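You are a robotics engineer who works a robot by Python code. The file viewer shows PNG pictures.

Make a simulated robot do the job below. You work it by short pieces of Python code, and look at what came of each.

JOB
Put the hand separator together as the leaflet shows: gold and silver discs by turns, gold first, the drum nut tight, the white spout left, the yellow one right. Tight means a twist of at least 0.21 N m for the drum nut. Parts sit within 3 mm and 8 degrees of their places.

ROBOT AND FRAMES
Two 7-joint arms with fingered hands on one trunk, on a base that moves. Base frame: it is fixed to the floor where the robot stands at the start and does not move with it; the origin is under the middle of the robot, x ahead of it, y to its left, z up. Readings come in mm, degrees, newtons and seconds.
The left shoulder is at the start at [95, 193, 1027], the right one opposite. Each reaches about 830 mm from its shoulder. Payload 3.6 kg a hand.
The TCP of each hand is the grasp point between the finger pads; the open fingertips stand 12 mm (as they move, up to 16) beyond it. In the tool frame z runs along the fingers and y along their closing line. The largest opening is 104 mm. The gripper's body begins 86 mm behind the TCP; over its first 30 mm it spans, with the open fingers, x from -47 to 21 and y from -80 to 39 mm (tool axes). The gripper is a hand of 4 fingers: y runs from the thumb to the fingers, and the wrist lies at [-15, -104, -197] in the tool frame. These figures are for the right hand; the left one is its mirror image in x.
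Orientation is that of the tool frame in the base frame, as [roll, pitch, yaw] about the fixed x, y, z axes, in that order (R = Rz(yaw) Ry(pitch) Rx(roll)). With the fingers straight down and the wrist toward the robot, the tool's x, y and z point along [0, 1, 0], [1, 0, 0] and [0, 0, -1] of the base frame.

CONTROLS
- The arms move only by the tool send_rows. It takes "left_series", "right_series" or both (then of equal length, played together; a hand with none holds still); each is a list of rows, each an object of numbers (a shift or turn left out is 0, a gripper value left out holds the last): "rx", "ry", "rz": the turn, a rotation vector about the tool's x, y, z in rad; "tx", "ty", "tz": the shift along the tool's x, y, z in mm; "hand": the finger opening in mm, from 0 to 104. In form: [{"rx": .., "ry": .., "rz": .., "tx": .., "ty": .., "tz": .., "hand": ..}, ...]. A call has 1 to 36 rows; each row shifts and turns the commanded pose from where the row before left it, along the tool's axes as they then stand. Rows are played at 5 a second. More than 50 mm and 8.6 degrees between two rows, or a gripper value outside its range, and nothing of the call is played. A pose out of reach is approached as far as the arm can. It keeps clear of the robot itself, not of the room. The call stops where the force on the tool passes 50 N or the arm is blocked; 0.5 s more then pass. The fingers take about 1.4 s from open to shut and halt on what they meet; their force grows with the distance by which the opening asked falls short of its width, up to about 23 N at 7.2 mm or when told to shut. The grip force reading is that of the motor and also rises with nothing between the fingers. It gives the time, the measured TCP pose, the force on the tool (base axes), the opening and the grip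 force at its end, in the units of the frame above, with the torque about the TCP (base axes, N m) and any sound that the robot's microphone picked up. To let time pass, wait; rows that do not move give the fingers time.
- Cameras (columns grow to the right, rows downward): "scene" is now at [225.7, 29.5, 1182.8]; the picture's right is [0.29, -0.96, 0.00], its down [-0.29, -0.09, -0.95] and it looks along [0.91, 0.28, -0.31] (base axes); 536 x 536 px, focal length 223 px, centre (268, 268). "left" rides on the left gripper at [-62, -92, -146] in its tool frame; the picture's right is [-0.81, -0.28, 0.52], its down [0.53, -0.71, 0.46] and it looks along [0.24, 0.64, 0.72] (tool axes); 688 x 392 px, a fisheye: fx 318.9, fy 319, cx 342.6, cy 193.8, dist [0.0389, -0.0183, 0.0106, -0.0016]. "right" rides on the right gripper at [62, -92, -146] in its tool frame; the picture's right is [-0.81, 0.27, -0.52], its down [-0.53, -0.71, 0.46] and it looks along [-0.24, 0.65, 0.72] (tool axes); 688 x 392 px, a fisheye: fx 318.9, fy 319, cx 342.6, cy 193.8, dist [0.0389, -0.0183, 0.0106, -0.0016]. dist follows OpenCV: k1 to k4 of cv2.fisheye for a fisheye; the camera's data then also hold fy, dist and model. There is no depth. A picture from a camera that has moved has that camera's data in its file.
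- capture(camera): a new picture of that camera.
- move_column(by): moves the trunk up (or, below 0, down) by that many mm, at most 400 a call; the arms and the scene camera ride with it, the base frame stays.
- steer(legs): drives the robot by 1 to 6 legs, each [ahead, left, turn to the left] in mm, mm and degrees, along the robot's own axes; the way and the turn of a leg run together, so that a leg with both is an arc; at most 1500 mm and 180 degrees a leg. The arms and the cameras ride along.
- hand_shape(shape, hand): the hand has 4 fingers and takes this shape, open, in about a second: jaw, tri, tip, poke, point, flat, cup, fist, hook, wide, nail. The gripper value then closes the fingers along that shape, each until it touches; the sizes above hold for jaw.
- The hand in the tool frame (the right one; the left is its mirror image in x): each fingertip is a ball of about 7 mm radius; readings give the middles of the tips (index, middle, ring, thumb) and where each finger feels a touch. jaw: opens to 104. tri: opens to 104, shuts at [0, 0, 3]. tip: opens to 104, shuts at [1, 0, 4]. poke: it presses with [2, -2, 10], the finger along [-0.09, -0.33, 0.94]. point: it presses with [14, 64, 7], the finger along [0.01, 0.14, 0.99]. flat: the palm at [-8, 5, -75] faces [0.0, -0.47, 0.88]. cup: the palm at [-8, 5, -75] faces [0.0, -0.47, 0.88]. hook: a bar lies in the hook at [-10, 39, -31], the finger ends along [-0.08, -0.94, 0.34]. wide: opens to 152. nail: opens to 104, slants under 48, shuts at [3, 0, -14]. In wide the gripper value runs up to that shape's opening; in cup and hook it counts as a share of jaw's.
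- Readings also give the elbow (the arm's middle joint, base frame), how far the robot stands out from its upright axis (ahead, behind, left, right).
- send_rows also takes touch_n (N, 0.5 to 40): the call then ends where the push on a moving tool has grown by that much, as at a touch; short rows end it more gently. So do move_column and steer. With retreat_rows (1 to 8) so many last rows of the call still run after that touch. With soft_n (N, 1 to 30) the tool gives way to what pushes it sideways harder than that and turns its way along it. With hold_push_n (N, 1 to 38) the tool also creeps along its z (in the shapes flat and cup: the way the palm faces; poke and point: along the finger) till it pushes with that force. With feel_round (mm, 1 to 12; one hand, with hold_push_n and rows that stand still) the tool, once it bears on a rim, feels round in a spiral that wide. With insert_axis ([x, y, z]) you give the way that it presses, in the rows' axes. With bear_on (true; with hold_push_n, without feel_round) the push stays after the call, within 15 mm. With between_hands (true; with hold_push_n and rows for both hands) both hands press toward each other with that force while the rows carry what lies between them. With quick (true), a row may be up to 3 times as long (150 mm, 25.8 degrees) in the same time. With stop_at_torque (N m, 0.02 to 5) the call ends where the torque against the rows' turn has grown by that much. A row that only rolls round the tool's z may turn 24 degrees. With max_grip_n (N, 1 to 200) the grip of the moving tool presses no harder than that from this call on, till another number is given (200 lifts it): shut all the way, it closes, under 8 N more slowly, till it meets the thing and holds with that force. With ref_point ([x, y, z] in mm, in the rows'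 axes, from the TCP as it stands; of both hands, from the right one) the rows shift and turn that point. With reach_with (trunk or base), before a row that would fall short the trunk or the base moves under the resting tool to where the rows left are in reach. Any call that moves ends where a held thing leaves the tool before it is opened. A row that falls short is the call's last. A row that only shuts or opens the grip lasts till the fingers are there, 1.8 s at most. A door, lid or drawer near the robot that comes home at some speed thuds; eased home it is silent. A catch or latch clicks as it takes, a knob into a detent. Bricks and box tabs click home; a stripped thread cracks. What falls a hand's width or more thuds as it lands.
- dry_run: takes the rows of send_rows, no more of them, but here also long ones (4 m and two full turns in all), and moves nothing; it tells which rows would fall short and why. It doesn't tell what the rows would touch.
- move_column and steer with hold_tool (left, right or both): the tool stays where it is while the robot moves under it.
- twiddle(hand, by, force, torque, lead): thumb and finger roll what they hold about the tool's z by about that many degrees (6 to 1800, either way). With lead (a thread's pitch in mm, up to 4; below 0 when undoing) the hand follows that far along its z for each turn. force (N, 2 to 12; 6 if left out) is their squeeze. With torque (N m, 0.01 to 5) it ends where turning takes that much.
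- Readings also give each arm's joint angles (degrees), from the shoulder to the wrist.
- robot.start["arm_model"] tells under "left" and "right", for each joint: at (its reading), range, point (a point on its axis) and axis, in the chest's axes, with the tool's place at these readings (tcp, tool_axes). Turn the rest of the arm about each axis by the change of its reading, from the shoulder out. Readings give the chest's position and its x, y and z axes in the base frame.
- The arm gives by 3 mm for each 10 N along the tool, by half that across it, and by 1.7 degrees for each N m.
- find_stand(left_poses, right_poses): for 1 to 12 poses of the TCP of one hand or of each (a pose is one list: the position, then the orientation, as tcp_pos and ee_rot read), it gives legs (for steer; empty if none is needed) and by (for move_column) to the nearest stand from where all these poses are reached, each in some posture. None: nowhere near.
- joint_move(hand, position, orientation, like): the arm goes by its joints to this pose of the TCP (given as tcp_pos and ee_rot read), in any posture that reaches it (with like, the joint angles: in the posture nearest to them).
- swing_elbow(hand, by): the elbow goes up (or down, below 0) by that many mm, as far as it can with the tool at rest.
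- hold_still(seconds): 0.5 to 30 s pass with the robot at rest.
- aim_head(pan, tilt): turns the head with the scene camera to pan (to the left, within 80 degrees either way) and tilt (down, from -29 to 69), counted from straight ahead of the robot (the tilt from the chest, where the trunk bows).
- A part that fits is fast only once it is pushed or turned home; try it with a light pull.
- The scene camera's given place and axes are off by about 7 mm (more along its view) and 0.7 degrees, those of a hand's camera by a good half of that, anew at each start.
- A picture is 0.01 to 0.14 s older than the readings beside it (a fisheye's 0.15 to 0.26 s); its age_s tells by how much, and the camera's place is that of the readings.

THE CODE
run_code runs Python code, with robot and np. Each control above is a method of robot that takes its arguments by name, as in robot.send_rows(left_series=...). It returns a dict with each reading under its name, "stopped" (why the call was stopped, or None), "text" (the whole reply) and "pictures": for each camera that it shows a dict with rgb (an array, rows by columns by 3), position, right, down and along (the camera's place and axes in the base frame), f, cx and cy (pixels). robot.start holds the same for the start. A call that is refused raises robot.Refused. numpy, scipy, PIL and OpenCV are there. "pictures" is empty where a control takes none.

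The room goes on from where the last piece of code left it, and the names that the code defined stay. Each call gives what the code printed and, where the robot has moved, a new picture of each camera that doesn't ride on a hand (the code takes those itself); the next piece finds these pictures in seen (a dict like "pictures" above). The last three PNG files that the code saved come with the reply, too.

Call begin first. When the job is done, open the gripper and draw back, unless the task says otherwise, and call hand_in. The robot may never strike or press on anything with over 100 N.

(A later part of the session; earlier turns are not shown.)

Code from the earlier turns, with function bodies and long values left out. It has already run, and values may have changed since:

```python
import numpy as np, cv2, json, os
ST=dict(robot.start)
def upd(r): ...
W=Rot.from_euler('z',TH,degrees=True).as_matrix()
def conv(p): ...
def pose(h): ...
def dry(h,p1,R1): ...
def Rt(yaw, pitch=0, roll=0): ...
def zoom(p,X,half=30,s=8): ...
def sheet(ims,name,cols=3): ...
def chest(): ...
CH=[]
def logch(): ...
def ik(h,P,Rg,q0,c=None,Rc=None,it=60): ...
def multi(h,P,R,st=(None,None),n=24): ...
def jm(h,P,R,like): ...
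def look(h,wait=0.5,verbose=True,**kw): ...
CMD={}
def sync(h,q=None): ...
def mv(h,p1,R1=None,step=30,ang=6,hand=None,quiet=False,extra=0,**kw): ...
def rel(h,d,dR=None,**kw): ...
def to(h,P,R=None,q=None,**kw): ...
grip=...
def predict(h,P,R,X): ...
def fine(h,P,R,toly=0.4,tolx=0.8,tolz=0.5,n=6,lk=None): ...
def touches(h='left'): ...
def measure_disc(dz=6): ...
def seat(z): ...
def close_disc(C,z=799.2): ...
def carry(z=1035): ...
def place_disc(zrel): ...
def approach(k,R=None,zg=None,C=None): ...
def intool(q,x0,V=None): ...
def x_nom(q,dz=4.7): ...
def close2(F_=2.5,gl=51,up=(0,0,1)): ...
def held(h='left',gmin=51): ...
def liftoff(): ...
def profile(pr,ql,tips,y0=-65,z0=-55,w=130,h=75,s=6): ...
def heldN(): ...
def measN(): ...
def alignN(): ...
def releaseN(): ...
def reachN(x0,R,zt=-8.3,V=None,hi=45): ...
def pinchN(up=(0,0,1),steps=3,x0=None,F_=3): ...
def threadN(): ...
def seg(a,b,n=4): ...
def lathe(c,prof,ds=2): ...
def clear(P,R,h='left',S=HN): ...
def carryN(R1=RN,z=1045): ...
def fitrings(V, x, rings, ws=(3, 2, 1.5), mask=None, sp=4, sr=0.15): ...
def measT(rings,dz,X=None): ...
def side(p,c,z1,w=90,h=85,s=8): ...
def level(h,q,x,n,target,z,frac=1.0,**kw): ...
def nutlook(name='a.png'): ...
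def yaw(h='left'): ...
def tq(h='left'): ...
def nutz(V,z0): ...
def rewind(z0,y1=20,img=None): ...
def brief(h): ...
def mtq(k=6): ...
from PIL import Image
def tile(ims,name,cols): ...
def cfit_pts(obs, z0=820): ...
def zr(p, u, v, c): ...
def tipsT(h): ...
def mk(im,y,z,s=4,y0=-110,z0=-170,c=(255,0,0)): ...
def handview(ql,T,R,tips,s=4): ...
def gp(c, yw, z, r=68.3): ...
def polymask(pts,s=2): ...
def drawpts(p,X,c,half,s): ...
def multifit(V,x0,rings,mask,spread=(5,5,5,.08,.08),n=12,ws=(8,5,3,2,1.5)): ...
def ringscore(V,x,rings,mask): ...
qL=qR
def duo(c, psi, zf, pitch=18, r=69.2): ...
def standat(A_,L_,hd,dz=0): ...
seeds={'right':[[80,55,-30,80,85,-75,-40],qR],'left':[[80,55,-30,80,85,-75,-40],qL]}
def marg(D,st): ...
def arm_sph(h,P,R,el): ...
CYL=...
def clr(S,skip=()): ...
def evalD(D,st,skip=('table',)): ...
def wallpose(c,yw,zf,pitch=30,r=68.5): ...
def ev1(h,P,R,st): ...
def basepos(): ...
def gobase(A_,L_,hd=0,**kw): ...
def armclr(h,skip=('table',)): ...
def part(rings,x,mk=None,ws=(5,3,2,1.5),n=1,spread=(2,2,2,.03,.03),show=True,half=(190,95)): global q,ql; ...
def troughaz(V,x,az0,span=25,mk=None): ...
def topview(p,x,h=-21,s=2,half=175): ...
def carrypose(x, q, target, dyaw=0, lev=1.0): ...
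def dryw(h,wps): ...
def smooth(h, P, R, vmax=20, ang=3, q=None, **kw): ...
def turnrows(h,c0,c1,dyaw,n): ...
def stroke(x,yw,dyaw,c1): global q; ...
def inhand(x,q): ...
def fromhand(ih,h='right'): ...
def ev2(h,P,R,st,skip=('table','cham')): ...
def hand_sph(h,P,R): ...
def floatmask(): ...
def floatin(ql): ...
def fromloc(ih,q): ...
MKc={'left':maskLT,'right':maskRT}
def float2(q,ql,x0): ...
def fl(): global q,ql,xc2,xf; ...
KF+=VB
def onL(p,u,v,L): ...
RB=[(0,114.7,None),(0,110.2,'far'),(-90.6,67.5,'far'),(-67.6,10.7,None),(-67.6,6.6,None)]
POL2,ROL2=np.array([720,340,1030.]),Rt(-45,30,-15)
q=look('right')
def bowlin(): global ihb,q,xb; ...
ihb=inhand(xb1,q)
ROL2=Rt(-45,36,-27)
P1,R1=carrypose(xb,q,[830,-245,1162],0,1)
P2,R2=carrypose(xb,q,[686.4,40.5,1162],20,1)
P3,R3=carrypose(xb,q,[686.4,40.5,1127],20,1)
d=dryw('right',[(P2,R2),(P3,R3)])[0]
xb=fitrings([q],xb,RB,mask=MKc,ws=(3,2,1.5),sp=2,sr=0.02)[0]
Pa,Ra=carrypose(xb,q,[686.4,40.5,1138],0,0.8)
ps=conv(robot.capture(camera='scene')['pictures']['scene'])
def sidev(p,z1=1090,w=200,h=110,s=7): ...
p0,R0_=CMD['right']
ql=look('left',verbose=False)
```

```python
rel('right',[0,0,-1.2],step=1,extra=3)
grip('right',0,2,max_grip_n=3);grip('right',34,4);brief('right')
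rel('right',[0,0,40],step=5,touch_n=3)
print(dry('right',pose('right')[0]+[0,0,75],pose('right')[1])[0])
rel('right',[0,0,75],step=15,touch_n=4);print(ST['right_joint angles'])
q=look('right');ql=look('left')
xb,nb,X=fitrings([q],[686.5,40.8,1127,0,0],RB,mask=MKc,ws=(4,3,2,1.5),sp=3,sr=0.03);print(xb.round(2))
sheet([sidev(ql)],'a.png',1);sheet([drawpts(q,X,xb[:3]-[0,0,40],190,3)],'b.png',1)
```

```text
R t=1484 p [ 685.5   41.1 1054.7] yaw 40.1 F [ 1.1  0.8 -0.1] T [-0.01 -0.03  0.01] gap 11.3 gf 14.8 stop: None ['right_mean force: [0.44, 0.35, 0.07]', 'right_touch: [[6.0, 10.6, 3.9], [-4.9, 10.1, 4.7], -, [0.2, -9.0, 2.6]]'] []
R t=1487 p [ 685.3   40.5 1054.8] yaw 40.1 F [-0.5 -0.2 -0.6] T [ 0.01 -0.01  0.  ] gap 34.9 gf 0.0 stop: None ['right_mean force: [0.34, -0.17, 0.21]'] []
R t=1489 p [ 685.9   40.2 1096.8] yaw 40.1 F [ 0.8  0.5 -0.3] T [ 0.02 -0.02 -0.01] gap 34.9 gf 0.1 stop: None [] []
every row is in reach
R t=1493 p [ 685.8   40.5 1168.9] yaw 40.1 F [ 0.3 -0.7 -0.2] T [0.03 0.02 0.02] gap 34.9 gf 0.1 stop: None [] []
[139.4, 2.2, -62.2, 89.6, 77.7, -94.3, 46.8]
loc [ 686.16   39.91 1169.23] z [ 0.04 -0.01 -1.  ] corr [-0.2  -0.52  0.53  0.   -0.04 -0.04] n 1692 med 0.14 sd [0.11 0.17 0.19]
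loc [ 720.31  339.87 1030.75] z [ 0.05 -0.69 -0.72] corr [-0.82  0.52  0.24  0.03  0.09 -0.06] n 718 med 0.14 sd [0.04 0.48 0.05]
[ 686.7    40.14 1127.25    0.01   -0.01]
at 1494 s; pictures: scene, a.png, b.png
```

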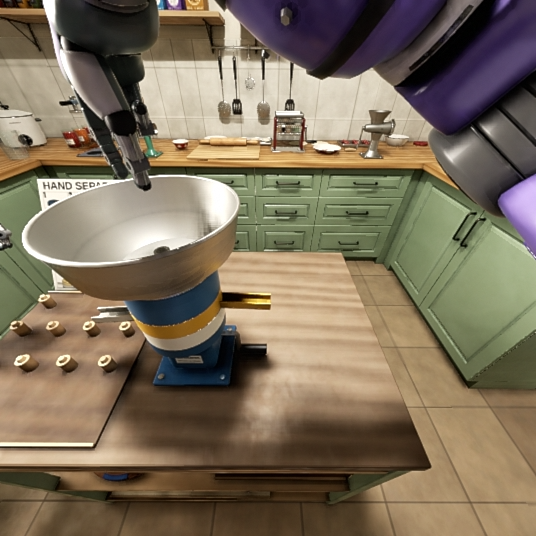

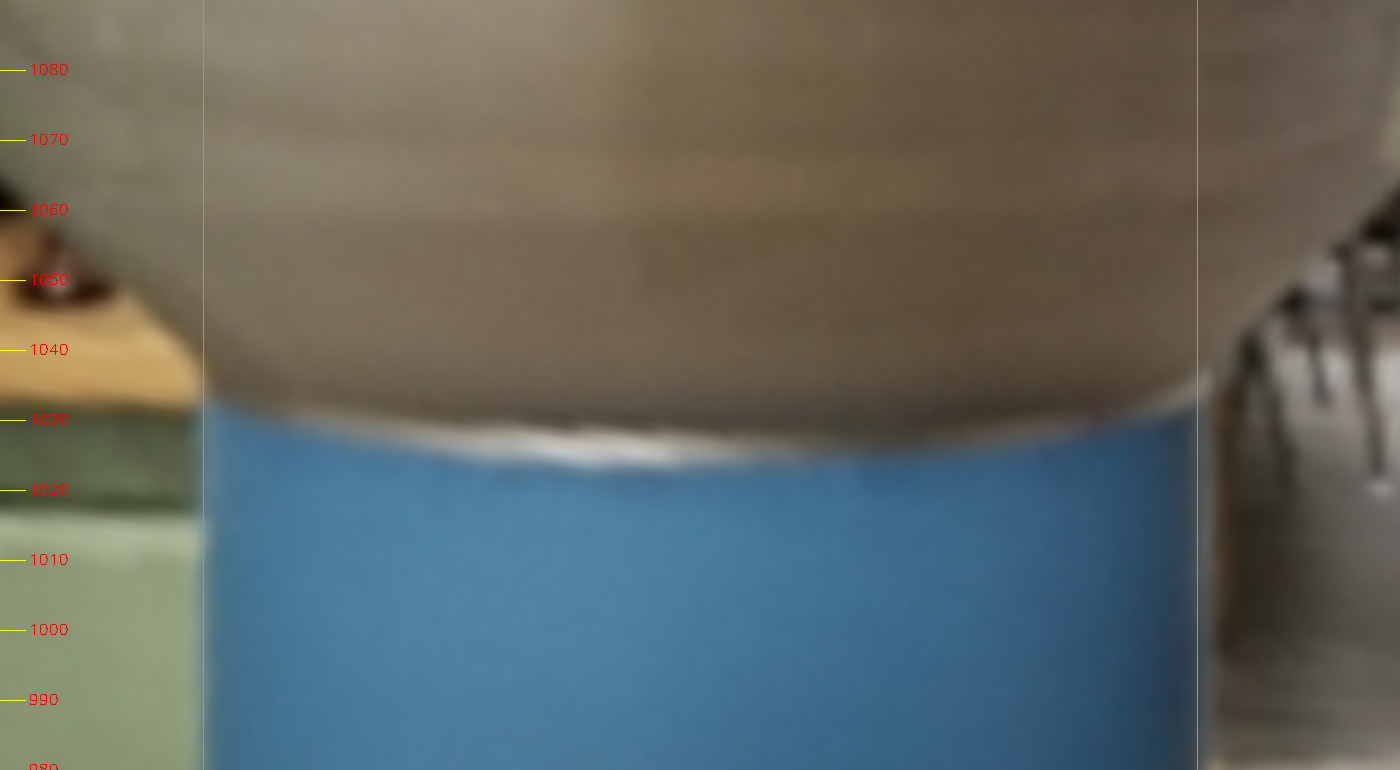

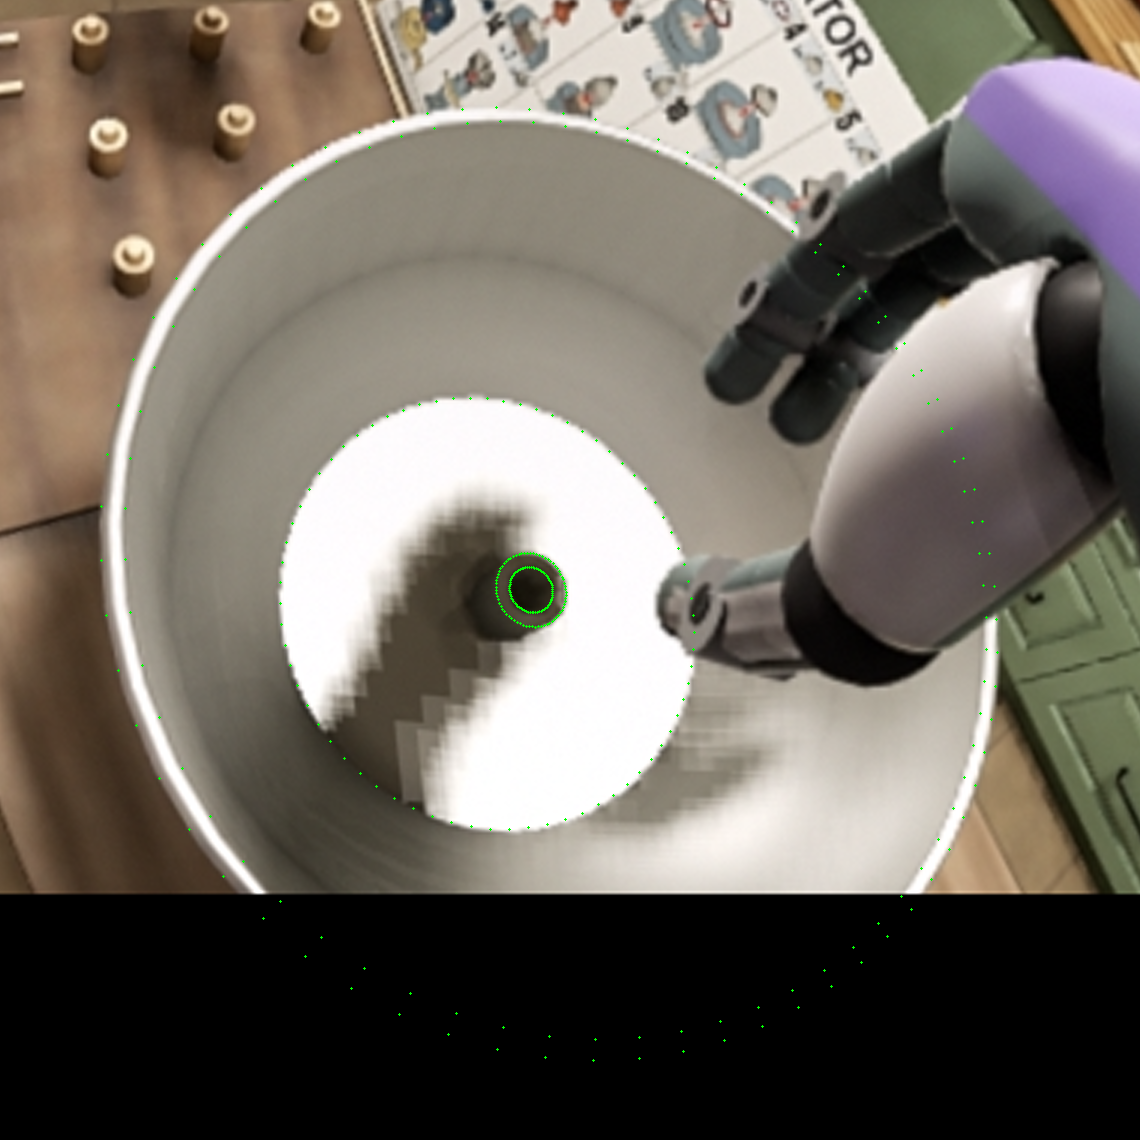

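```python
KF+=[q]
CYL['bowl']=[(686.7,40.3,115,1075,1128),(686.7,40.3,95,1050,1080)]
to('right',(700,-175,1190),Rt(40,12),step=20);print(armclr('right'))
seeds['left']=[[80,55,-30,80,85,-75,-40],qL,[120,30,-60,90,70,-80,20]]
print(ST['trunk travel left (down, up)'])
for A_,L_ in[(237,-108),(237,0),(200,0)]:
    for dz in(100,160):
        st=(np.array([A_,L_,dz-100])+CH[2][1]-[(dz-100)*0.3,0,0],CH[2][2]);print(A_,L_,dz)
        for nm,P_ in[('pick',[814,215,900]),('up',[814,215,1255]),('ax',[686,41,1255]),('seat',[686,41,1145])]:
            print('  ',nm,[(yw,ev1('left',np.array(P_,float),Rt(yw,0),st)) for yw in(-80,-65,-50,-35)])
for yw in(-80,-65,-50): print(yw,[{k:round(v) for k,v in clr(hand_sph('left',np.array([814,215,z_]),Rt(yw)),('plug',)).items() if v<90} for z_ in(900,960,1030,1100)])
```

```text
R t=1496 p [ 701.9 -175.1 1190. ] yaw 40.0 F [ 0.1 -0.2  0.3] T [ 0.01 -0.01  0.03] gap 34.9 gf 0.2 stop: None [] []
{'bowl': 117}
[-350.0, 186.0]
237 -108 100
   pick [(-80, 33), (-65, 44), (-50, 56), (-35, 64)]
   up [(-80, -1), (-65, 13), (-50, 18), (-35, 22)]
   ax [(-80, 21), (-65, 24), (-50, 25), (-35, 24)]
   seat [(-80, 31), (-65, 31), (-50, 25), (-35, 20)]
237 -108 160
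   pick [(-80, -1), (-65, 36), (-50, 52), (-35, 64)]
   up [(-80, -1), (-65, 17), (-50, 23), (-35, 28)]
   ax [(-80, 26), (-65, 29), (-50, 30), (-35, 29)]
   seat [(-80, 36), (-65, 32), (-50, 26), (-35, 21)]
237 0 100
   pick [(-80, 42), (-65, 52), (-50, 61), (-35, 55)]
   up [(-80, 14), (-65, 19), (-50, 23), (-35, 25)]
   ax [(-80, 26), (-65, 28), (-50, 28), (-35, 26)]
   seat [(-80, 35), (-65, 31), (-50, 26), (-35, 22)]
237 0 160
   pick [(-80, 42), (-65, 55), (-50, 65), (-35, 66)]
   up [(-80, 17), (-65, 24), (-50, 29), (-35, 31)]
   ax [(-80, 31), (-65, 33), (-50, 32), (-35, 29)]
   seat [(-80, 39), (-65, 32), (-50, 26), (-35, 22)]
200 0 100
   pick [(-80, 38), (-65, 49), (-50, 58), (-35, 63)]
   up [(-80, -1), (-65, 17), (-50, 23), (-35, 26)]
   ax [(-80, 25), (-65, 28), (-50, 28), (-35, 26)]
   seat [(-80, 34), (-65, 37), (-50, 34), (-35, 30)]
200 0 160
   pick [(-80, -1), (-65, 36), (-50, 52), (-35, 62)]
   up [(-80, -1), (-65, 22), (-50, 28), (-35, 31)]
   ax [(-80, 30), (-65, 32), (-50, 32), (-35, 30)]
   seat [(-80, 39), (-65, 41), (-50, 35), (-35, 31)]
-80 [{}, {'bowl': 72}, {'bowl': 61}, {'bowl': 61}]
-65 [{}, {'bowl': 76}, {'bowl': 69}, {'bowl': 69}]
-50 [{'wtr': 90, 'bowl': 66}, {'bowl': 65}, {'bowl': 77}, {'bowl': 78}]
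at 1496 s; pictures: scene
```

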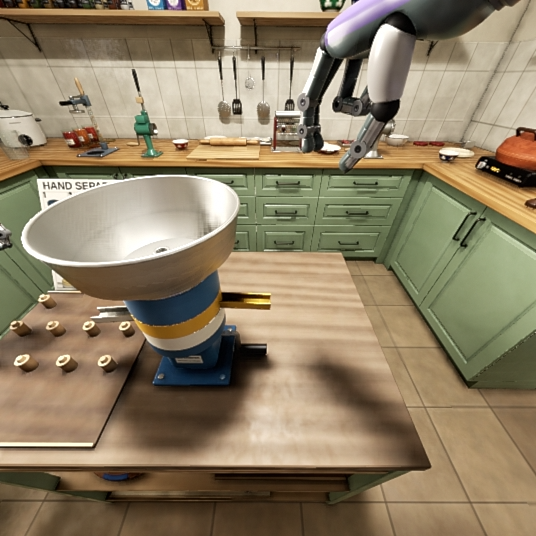

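```python
upd(robot.move_column(by=140));sync('left');sync('right');print(ST['stopped'],chest()[0],pose('right')[0],pose('left')[0])
gobase(237,0);print(armclr('left'),armclr('right'))
to('right',(700,-170,1205),Rt(38,12));print(armclr('right'),ST['right_joint angles'])
q=look('right')
VP=[]
for P_,R_ in[((780,300,1010),Rt(-55,15)),((800,290,930),Rt(-45,25)),((815,250,960),Rt(-70,5))]:
    d=dry('left',P_,R_)[0];c={k:round(v) for k,v in clr(hand_sph('left',np.array(P_,float),R_)).items() if v<100};print(d,c)
    if d.startswith('every') and min(list(c.values())+[99])>25:
        to('left',P_,R_);print(armclr('left'));VP.append(look('left'))
sheet([side(p,[814.2,215],920,w=60,h=140,s=7) for p in VP],'a.png',3);tile([VP[-1]['rgb'],q['rgb']],'b.png',2)
```

```text
None [ 257.77 -111.08 1271.5 ] [ 700.89 -176.64 1328.3 ] [ 694.95  339.19 1270.6 ]
[240.   -6.9  -0.4] None [ 255.   -2. 1272.]
{} {}
R t=1502 p [ 699.1 -170.7 1204.9] yaw 38.4 F [-0.6 -0.5 -1. ] T [ 0.01 -0.   -0.01] gap 34.9 gf 0.0 stop: None [] []
{} [79.1, 57.1, -32.2, 120.9, 79.6, -78.8, 15.6]
loc [ 699.24 -169.71 1203.78] z [ 0.17  0.13 -0.98] corr [-0.46  0.21  0.37  0.02 -0.05 -0.02] n 1546 med 0.13 sd [0.12 0.15 0.2 ]
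every row is in reach {}
L t=1506 p [ 779.3  303.5 1010.5] yaw -54.9 F [-0.2 -0.3  0.4] T [-0.02  0.01  0.  ] gap 20.2 gf 0.0 stop: None [] []
{}
loc [ 779.61  303.01 1011.11] z [ 0.14 -0.21 -0.97] corr [ 0.28 -0.52  0.2  -0.09 -0.03  0.03] n 959 med 0.13 sd [0.18 0.19 0.21]
left hand would fall short: row 1, 2, 3 (row 1: joint 1, 5 at its end (1 is at the shoulder); short by 5.0 mm and 1.0 degrees; another posture of the arm reaches the last pose; with reach_with the robot looks for a place from which the rows are in reach) {'plug': 71}
left hand would fall short: row 3 (row 3: joint 1, 5 at its end (1 is at the shoulder); short by 7.0 mm and 1.0 degrees; another posture of the arm reaches the last pose; with reach_with the robot looks for a place from which the rows are in reach) {'plug': 76}
at 1506 s; pictures: scene, a.png, b.png
```

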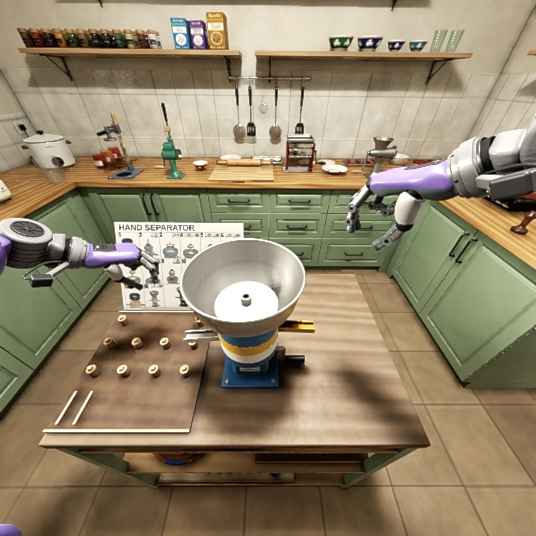

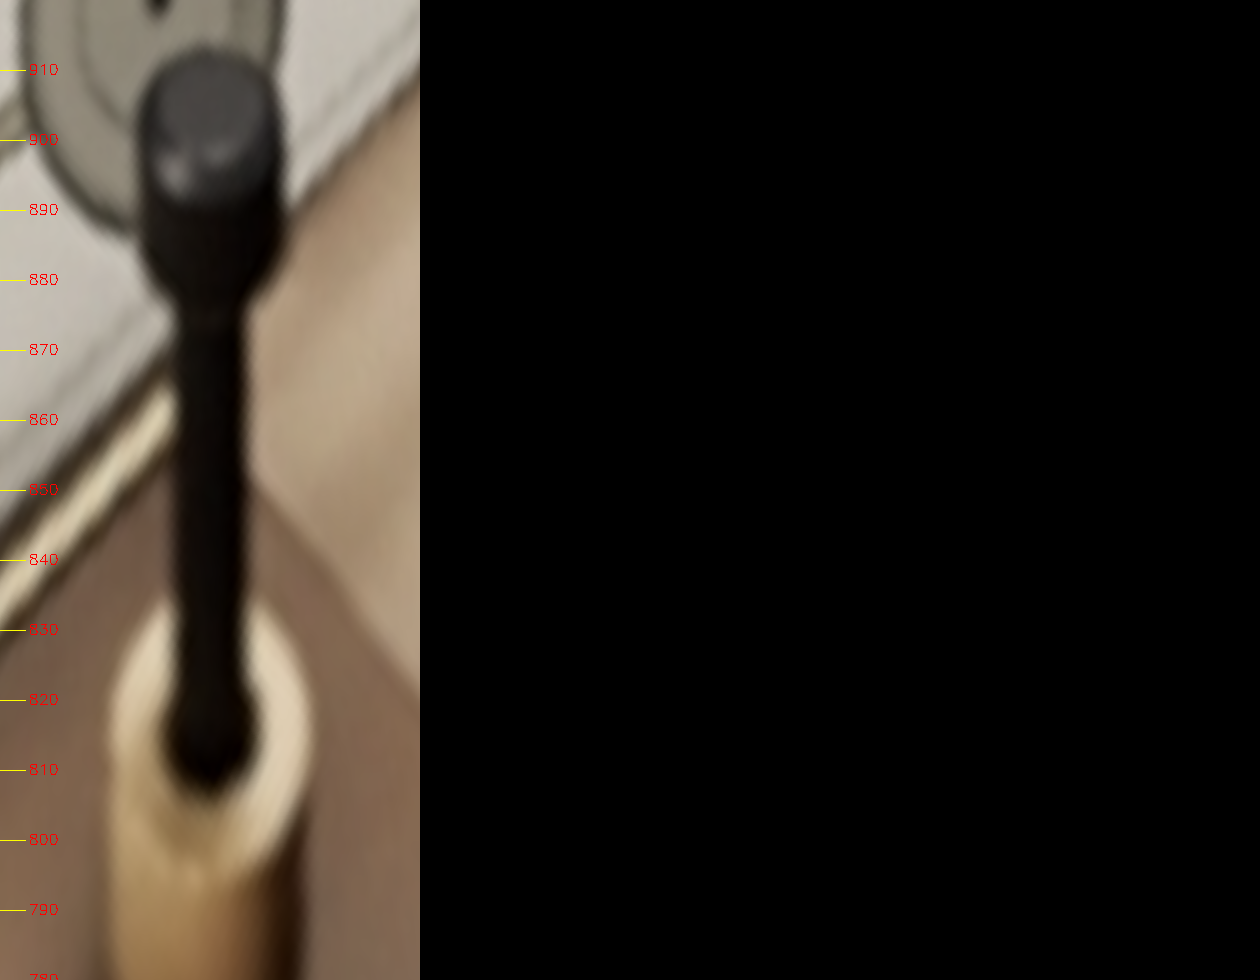

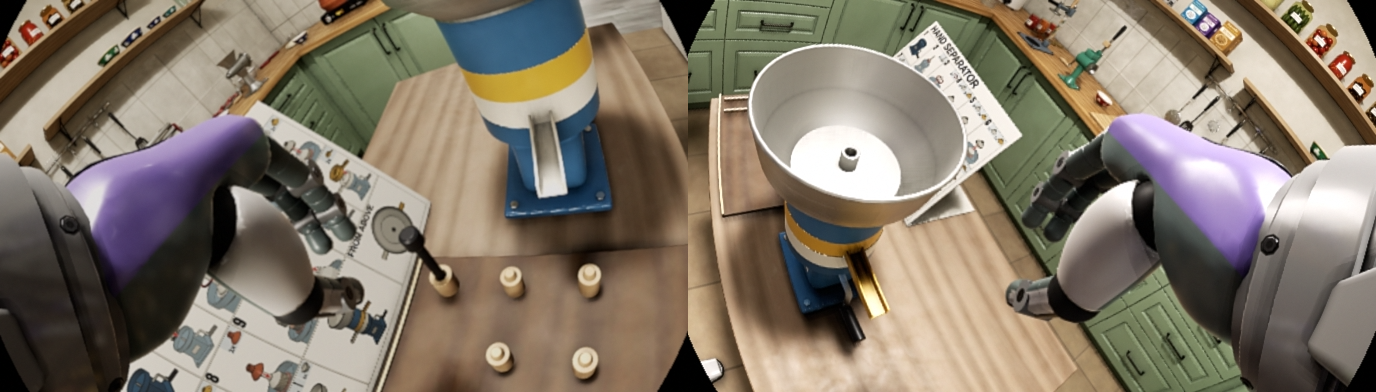

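```python
print(ST['left_joint angles'],W.T@ST['left_elbow'])
Pn,Rn=np.array([690,450,1120.]),Rt(-45,10)
print(dry('left',Pn,Rn)[0])
for o in multi('left',Pn,Rn,n=16): print(o[0].round(0),round(o[1]),o[2].round(0))
for o in multi('left',np.array([814,215,900.]),Rt(-55),n=16): print('pick',o[0].round(0),round(o[1]),o[2].round(0))
```

```text
[-64.3, 115.5, 59.4, 78.0, 154.4, -41.3, -78.5] [ 435.98  460.64 1275.1 ]
every row is in reach
[-21.  94.  39.  81. -48.  64. 120.] 45 [ 321.  498. 1285.]
[ 42.  75.  -1.  81. -72.  81. 130.] 34 [ 338.  489. 1203.]
[ 42.  71.   3.  81. 104. -84. -49.] 31 [ 345.  484. 1189.]
[-13.  95.  30.  81. 134. -63. -61.] 30 [ 321.  497. 1291.]
[ -2. 121. -14.  81.   3.  53.  88.] 26 [ 354.  459. 1404.]
[141.  18. 120.  81.  84.  91.  48.] 24 [ 525.  306. 1415.]
[ -10.  135.  -27.   81. -148.  -58. -111.] 12 [ 398.  416. 1443.]
pick [ 76.  44. -67.  67.  95. -53. -45.] 62 [ 491.  383. 1150.]
pick [ 82.  45. -79.  67. -77.  48. 134.] 38 [ 497.  388. 1169.]
pick [  65.   38.  -44.   67. -100.   64.  135.] 37 [ 482.  363. 1108.]
pick [ 100.   44. -113.   67.  -49.   35.  124.] 34 [ 518.  383. 1227.]
pick [ 55.  12.   6.  67.  39. -89. -60.] 26 [ 487.  257. 1045.]
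at 1506 s; pictures: scene
```

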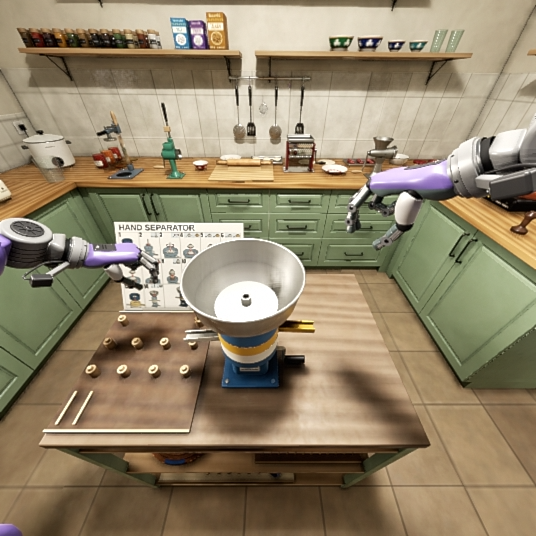

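```python
to('left',Pn,Rn);print(ST['left_joint angles'])
Pm,Rm=np.array([700,400,1080.]),Rt(-50,5)
qq,m,e=ik('left',Pm,Rm,[76,50,-50,80,95,-65,-45]);print(qq.round(0),m,e.round(0))
jm('left',Pm,Rm,qq);print(armclr('left'))
for P_,R_ in[((800,290,940),Rt(-45,20)),((815,250,970),Rt(-70,5))]:
    d=dry('left',P_,R_)[0];print(d)
    if d.startswith('every'):
        to('left',P_,R_);print(armclr('left'),ST['left_joint angles']);VP.append(look('left'))
sheet([side(p,[814.2,215],920,w=60,h=140,s=7) for p in VP],'a.png',3)
```

```text
resync
L t=1508 p [ 686.9  442.7 1119.5] yaw -44.7 F [ 0.5 -0.2  0.4] T [ 0.03 -0.01 -0.02] gap 20.2 gf 0.1 stop: None [] []
[-36.6, 92.2, 57.2, 83.3, 129.1, -64.1, -57.3]
[ 62.  79. -36.  87. 113. -70. -50.] 45.15441070744015 [ 347.  491. 1229.]
L t=1511 p [ 699.8  400.  1079.2] yaw -50.0 F [ 0.1 -0.8 -0.1] T [-0.01  0.01 -0.05] gap 20.2 gf 0.1 stop: None [] []
[57.0, 78.2, -30.3, 87.1, 111.3, -70.8, -49.3] [ 348.  491. 1224.]
{}
every row is in reach
L t=1513 p [799.8 287.3 939.8] yaw -44.8 F [-0.1  0.7  0.2] T [ 0.02  0.01 -0.03] gap 20.2 gf 0.2 stop: None [] []
{'plug': 75} [51.6, 54.6, -36.3, 76.7, 105.4, -45.6, -55.7]
loc [799.76 287.68 940.38] z [ 0.23 -0.24 -0.94] corr [ 0.61 -0.43  0.54 -0.14  0.03  0.03] n 1207 med 0.14 sd [0.15 0.12 0.11]
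every row is in reach
L t=1515 p [813.5 252.8 971.5] yaw -70.2 F [ 0.1 -0.   0.3] T [-0.02 -0.02 -0.02] gap 20.2 gf 0.1 stop: None [] []
{'plug': 88, 'bowl': 107} [74.7, 41.9, -46.2, 58.5, 97.8, -75.6, -67.4]
loc [813.12 252.66 971.64] z [ 0.04 -0.09 -0.99] corr [-0.52 -0.17  0.23 -0.05  0.06 -0.02] n 492 med 0.16 sd [0.24 0.37 0.53]
at 1515 s; pictures: scene, a.png
```

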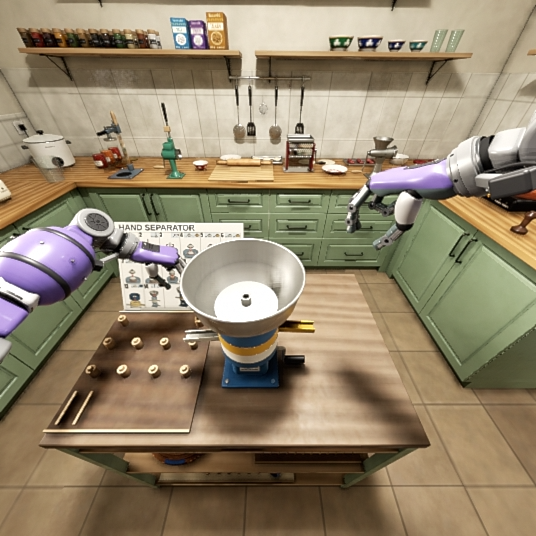

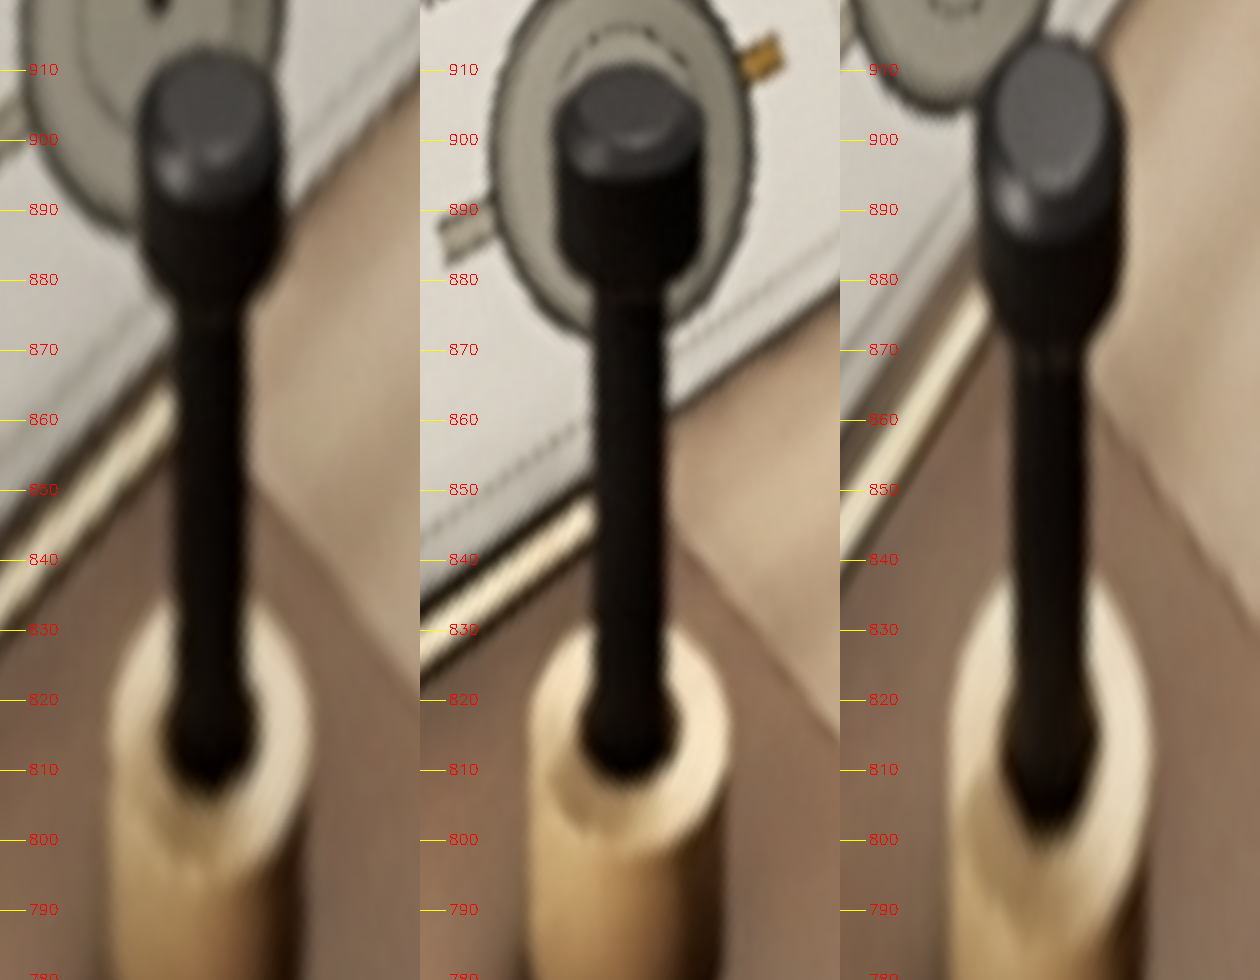

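```python
KF+=VP[1:]
R=Rt(-55,0);P=np.array([814.2,215,899.5])-0.5*R[:,1]
to('left',P+[0,0,32],R,hand=38,q=VP[-1],step=15);print(armclr('left'))
ql=fine('left',P+[0,0,32],R,n=3,toly=0.6,tolx=0.5,tolz=0.8)
r=to('left',P,R,q=ql,step=4,touch_n=3)
ql=fine('left',P,R,n=2,toly=0.7,tolx=0.5,tolz=0.8);im0=zoom(ql,[814.2,215,860],95,4)
grip('left',0,5,max_grip_n=7);brief('left');print(ST['left_fingertips'])
ql=look('left');im1=zoom(ql,[814.2,215,860],95,4)
rel('left',[0,0,55],step=4,touch_n=4)
ql=look('left');im2=zoom(ql,[814.2,215,900],95,4)
sheet([im0,im1,im2],'a.png',3)
```

```text
L t=1517 p [814.1 215.8 931.4] yaw -55.1 F [-0.3  0.3 -0.1] T [-0.   -0.01  0.  ] gap 34.7 gf 0.1 stop: None [] []
{'hous': 119, 'plug': 49, 'wtr': 101, 'bowl': 76, 'leaf': 116}
  fine 0 err tool [-0.68 -0.68 -0.04] ang 0.23 392
  fine 1 err tool [-1.1   0.75  0.27] ang 0.20 379
  fine 2 err tool [-0.31 -0.65  0.31] ang 0.20 454
  fine 3 err tool [ 0.45 -0.05  0.28] ang 0.19 388
L t=1522 p [815.3 215.  898.8] yaw -55.4 F [-0.   0.2  0.1] T [ 0.04 -0.02  0.02] gap 34.7 gf 0.0 stop: None [] []
  fine 0 err tool [-0.5  -0.69 -0.98] ang 0.43 349
  fine 1 err tool [-0.6  -0.6   0.13] ang 0.48 359
  fine 2 err tool [-0.21 -0.61  0.03] ang 0.41 383
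L t=1527 p [813.3 215.7 898.4] yaw -54.9 F [ 0.   0.1 -0.2] T [0.01 0.03 0.01] gap 13.2 gf 6.8 stop: None ['left_mean force: [0.08, 0.04, 0.39]', 'left_touch: [[-5.8, 11.4, 4.6], [5.8, 11.2, 4.5], -, [0.3, -9.1, 2.8]]'] []
[[-8.3, 15.1, 3.4], [8.7, 14.9, 4.1], [24.5, -6.9, -63.5], [-0.3, -14.5, 2.9]]
loc [814.52 216.12 898.71] z [-0.   -0.01 -1.  ] corr [ 0.47  0.6   0.31 -0.04 -0.04  0.03] n 380 med 0.20 sd [0.14 0.14 0.1 ]
L t=1530 p [814.3 215.9 952.5] yaw -54.9 F [ 0.7  0.5 -0.4] T [0.   0.04 0.  ] gap 13.2 gf 7.3 stop: None ['left_touch: [[-5.4, 9.9, 3.7], [6.0, 10.8, 3.3], -, [1.1, -9.4, 2.6]]'] []
loc [813.49 215.93 952.67] z [-0.   -0.01 -1.  ] corr [-0.75 -0.77  0.05 -0.01 -0.03 -0.01] n 545 med 0.20 sd [0.12 0.16 0.21]
at 1531 s; pictures: scene
```

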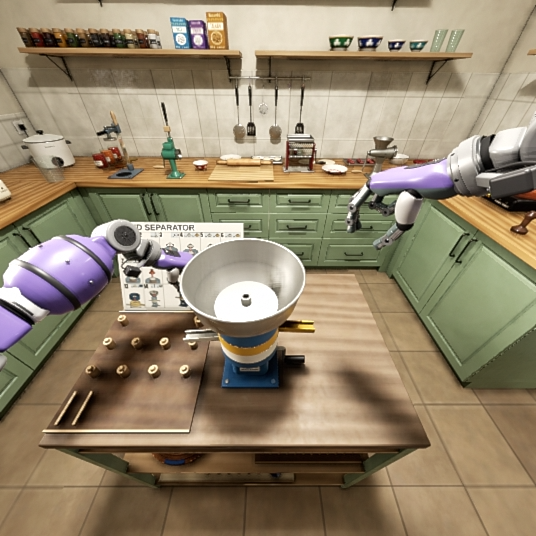

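```python
sheet([im1,im2],'p1.png',2)
Image.fromarray(side(ql,ql['tcp'][:2],970,w=70,h=170,s=6)).save('p2.png')
```

```text
at 1531 s; pictures: p1.png, p2.png
```

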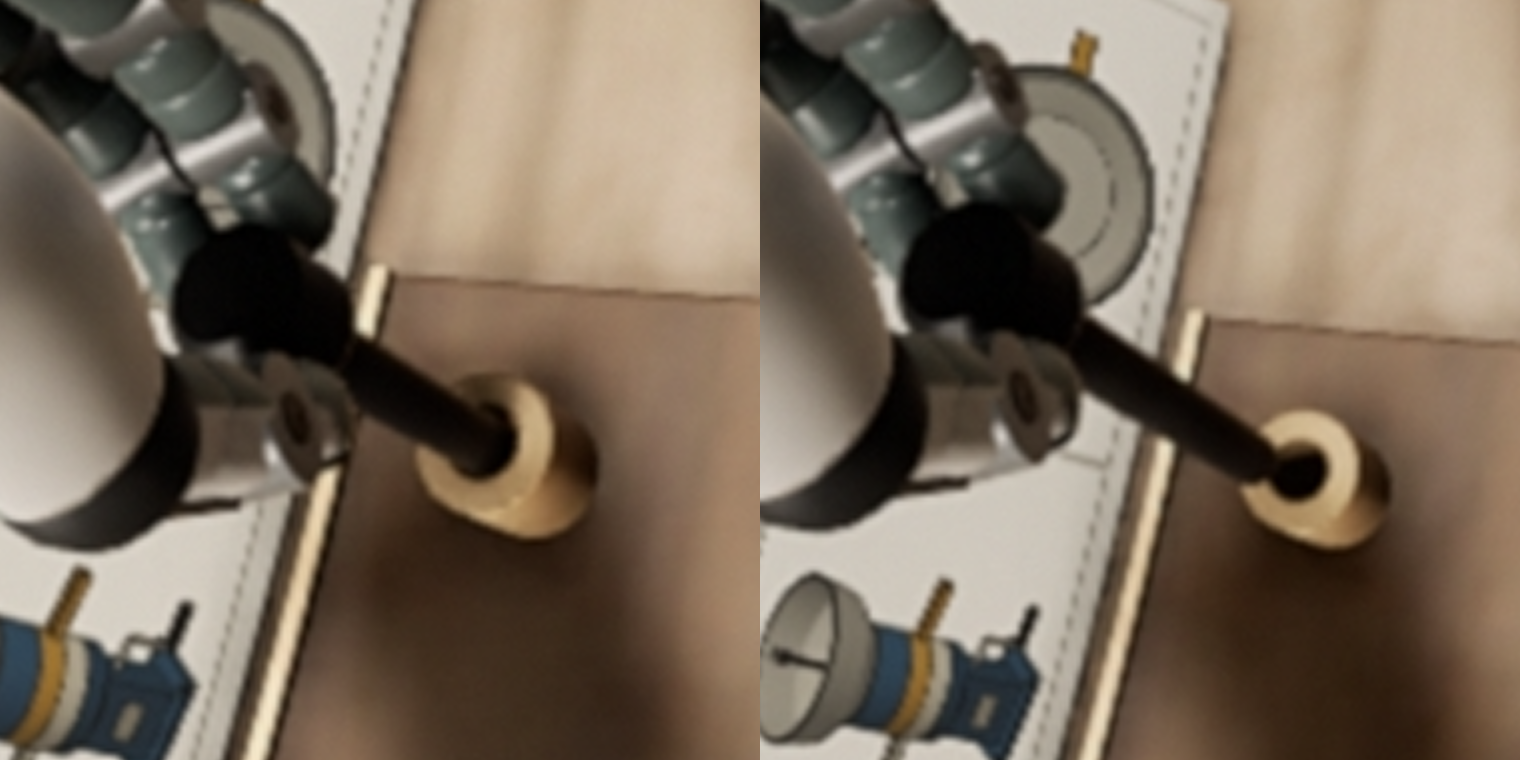

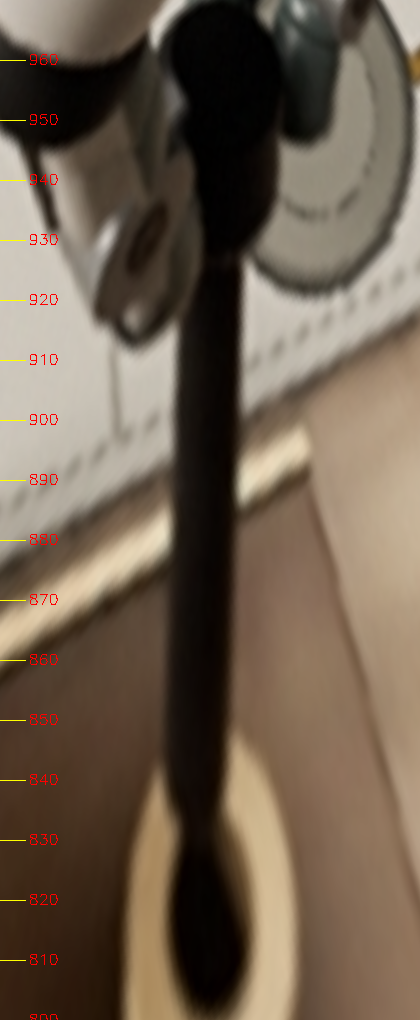

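```python
P1=np.array([805,220,1266.]);P2=np.array([686.7,40.3,1266.]);R=Rt(-55,0)
d=dryw('left',[(P1,R),(P2,R),(P2-[0,0,120],R)])[0];print(d)
if d.startswith('every'):
    smooth('left',P1,R,vmax=25,q=ql);print(armclr('left'))
    ql=look('left');Image.fromarray(side(ql,ql['tcp'][:2],1283,w=70,h=170,s=5)).save('p2.png')
    smooth('left',P2,R,vmax=20,q=ql)
    smooth('left',P2-[0,0,70],R,vmax=12);print(armclr('left'),ST['left_joint angles'])
    ql=look('left');q=look('right')
    sheet([side(p,[686.7,40.3],1215,w=70,h=190,s=6) for p in(ql,q)],'p1.png',2)
    tile([ql['rgb'],q['rgb']],'p3.png',2)
```

```text
every row is in reach
L t=1535 p [ 806.5  218.3 1266.4] yaw -55.3 F [-0.9  0.1  0.4] T [0. 0. 0.] gap 14.9 gf 6.5 stop: None ['left_touch: [[-5.8, 9.7, 3.4], [5.9, 9.9, 4.0], -, [1.1, -8.6, 3.3]]'] []
{}
loc [ 807.62  217.88 1265.56] z [-0.01  0.   -1.  ] corr [ 1.18 -0.69 -0.48  0.02  0.07 -0.02] n 445 med 0.19 sd [0.28 0.17 0.57]
L t=1540 p [ 685.3   40.1 1266.5] yaw -54.8 F [ 0.1 -0.2 -0.4] T [0.02 0.02 0.  ] gap 14.9 gf 7.1 stop: None ['left_touch: [[-6.0, 9.9, 3.3], [5.6, 9.7, 3.6], -, [1.1, -8.7, 2.8]]'] []
L t=1542 p [ 686.6   41.5 1196.6] yaw -55.2 F [0.6 0.3 0.4] T [-0.04  0.02  0.02] gap 14.9 gf 6.7 stop: None ['left_touch: [[-6.6, 10.5, 3.1], [6.4, 9.4, 4.7], -, [0.8, -8.7, 2.9]]'] []
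{'bowl': 85} [97.8, 37.7, -53.7, 110.6, 84.1, -85.7, 14.4]
loc [ 686.88   42.05 1196.02] z [-0.01  0.01 -1.  ] corr [ 0.24  0.48 -0.59  0.08  0.08  0.06] n 278 med 0.19 sd [0.6  0.58 0.66]
loc [ 699.26 -170.2  1203.76] z [ 0.16  0.13 -0.98] corr [ 0.28  0.02  0.37 -0.04 -0.05 -0.03] n 1367 med 0.15 sd [0.14 0.17 0.23]
at 1543 s; pictures: scene, p2.png, p1.png, p3.png
```

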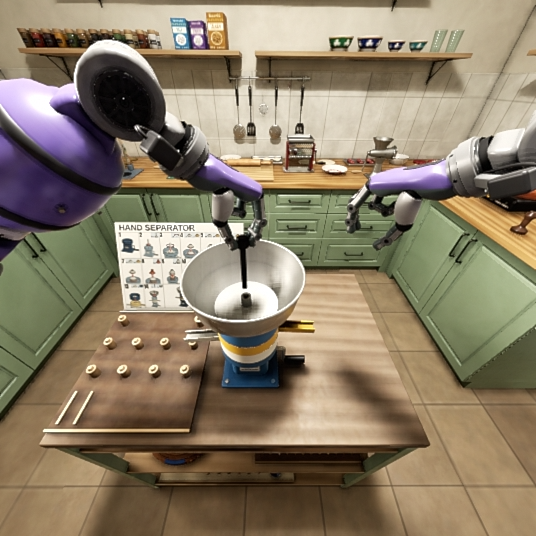

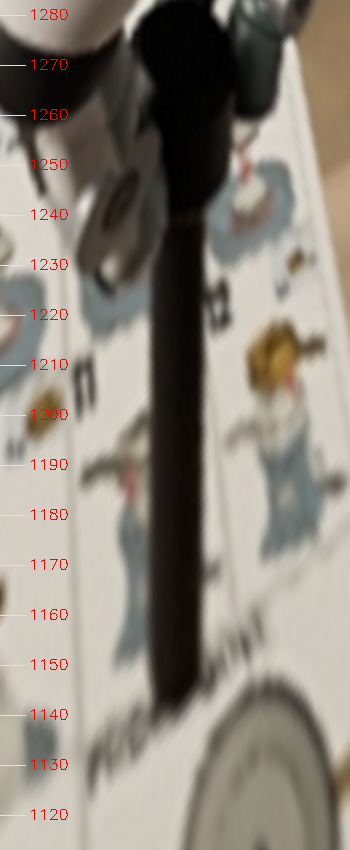

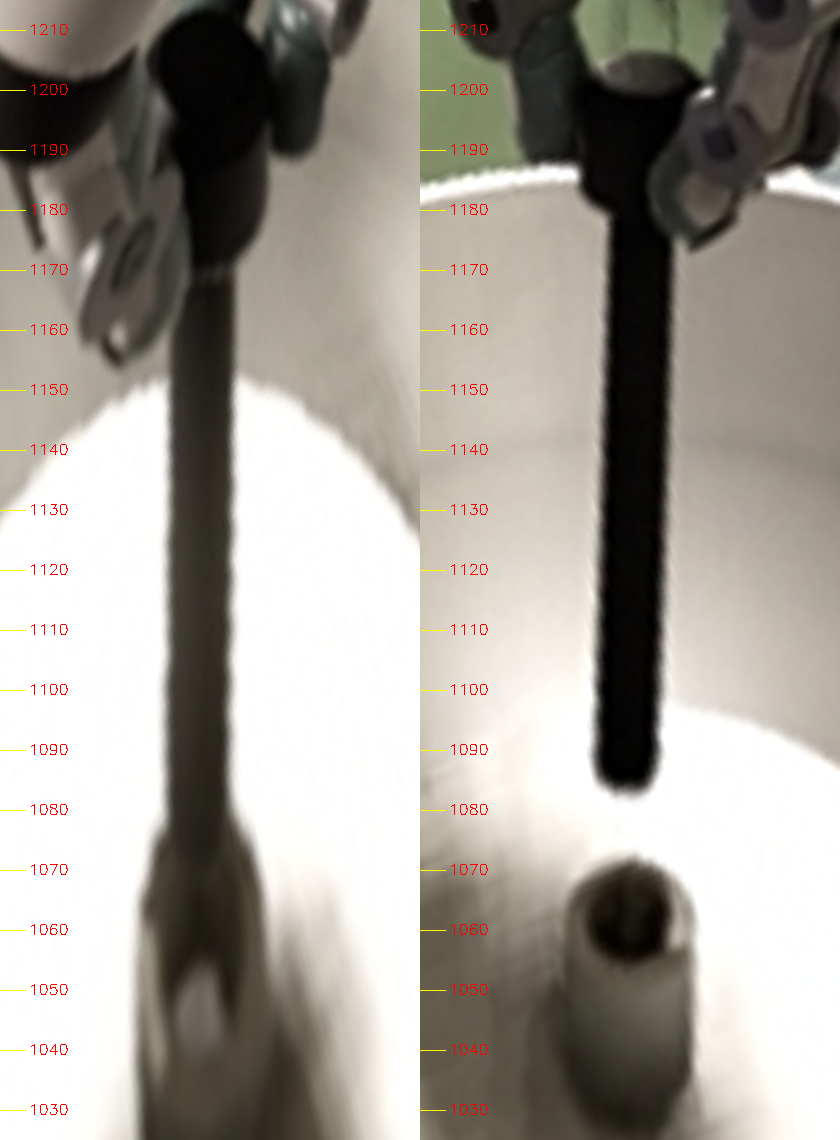

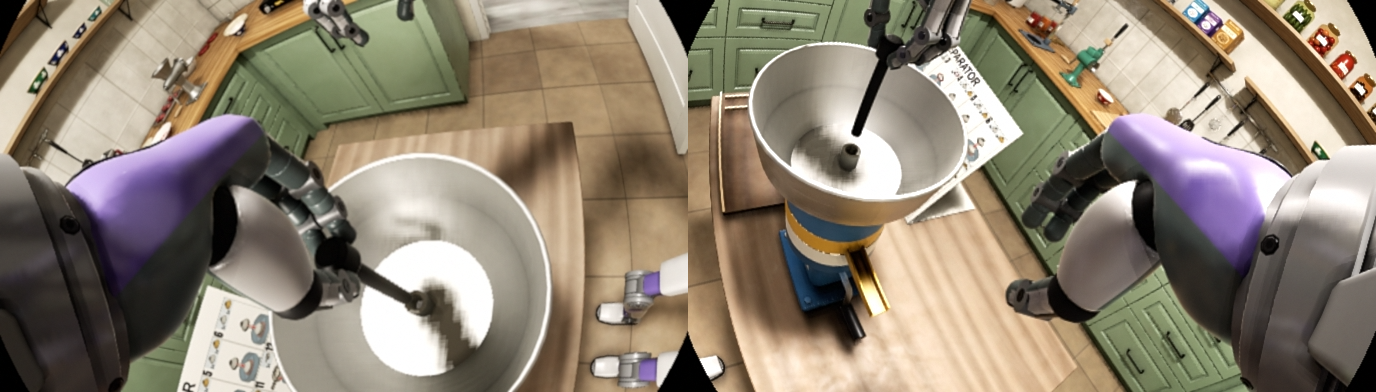

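```python
mv('left',CMD['left'][0]+[0.1,-0.9,-19],step=3,touch_n=2.5)
ql=look('left');q=look('right');ps=conv(robot.capture(camera='scene')['pictures']['scene'])
sheet([side(p,[686.7,40.3],1120,w=44,h=90,s=11) for p in(ql,q,ps)],'p1.png',3)
```

```text
L t=1545 p [ 686.5   40.9 1176.9] yaw -55.2 F [0.4 0.8 0.3] T [ 0.01 -0.02 -0.01] gap 14.9 gf 8.1 stop: None ['left_touch: [[-6.1, 9.9, 2.4], [5.7, 10.2, 4.6], -, [1.0, -9.4, 2.5]]'] []
loc [ 687.95   41.55 1176.19] z [-0.01  0.   -1.  ] corr [ 0.58  0.36 -0.42  0.02  0.07  0.03] n 280 med 0.17 sd [0.27 0.55 0.63]
loc [ 699.33 -170.25 1203.9 ] z [ 0.16  0.13 -0.98] corr [ 0.35 -0.03  0.51 -0.05 -0.04 -0.03] n 1503 med 0.14 sd [0.15 0.16 0.22]
at 1546 s; pictures: scene, p1.png
```

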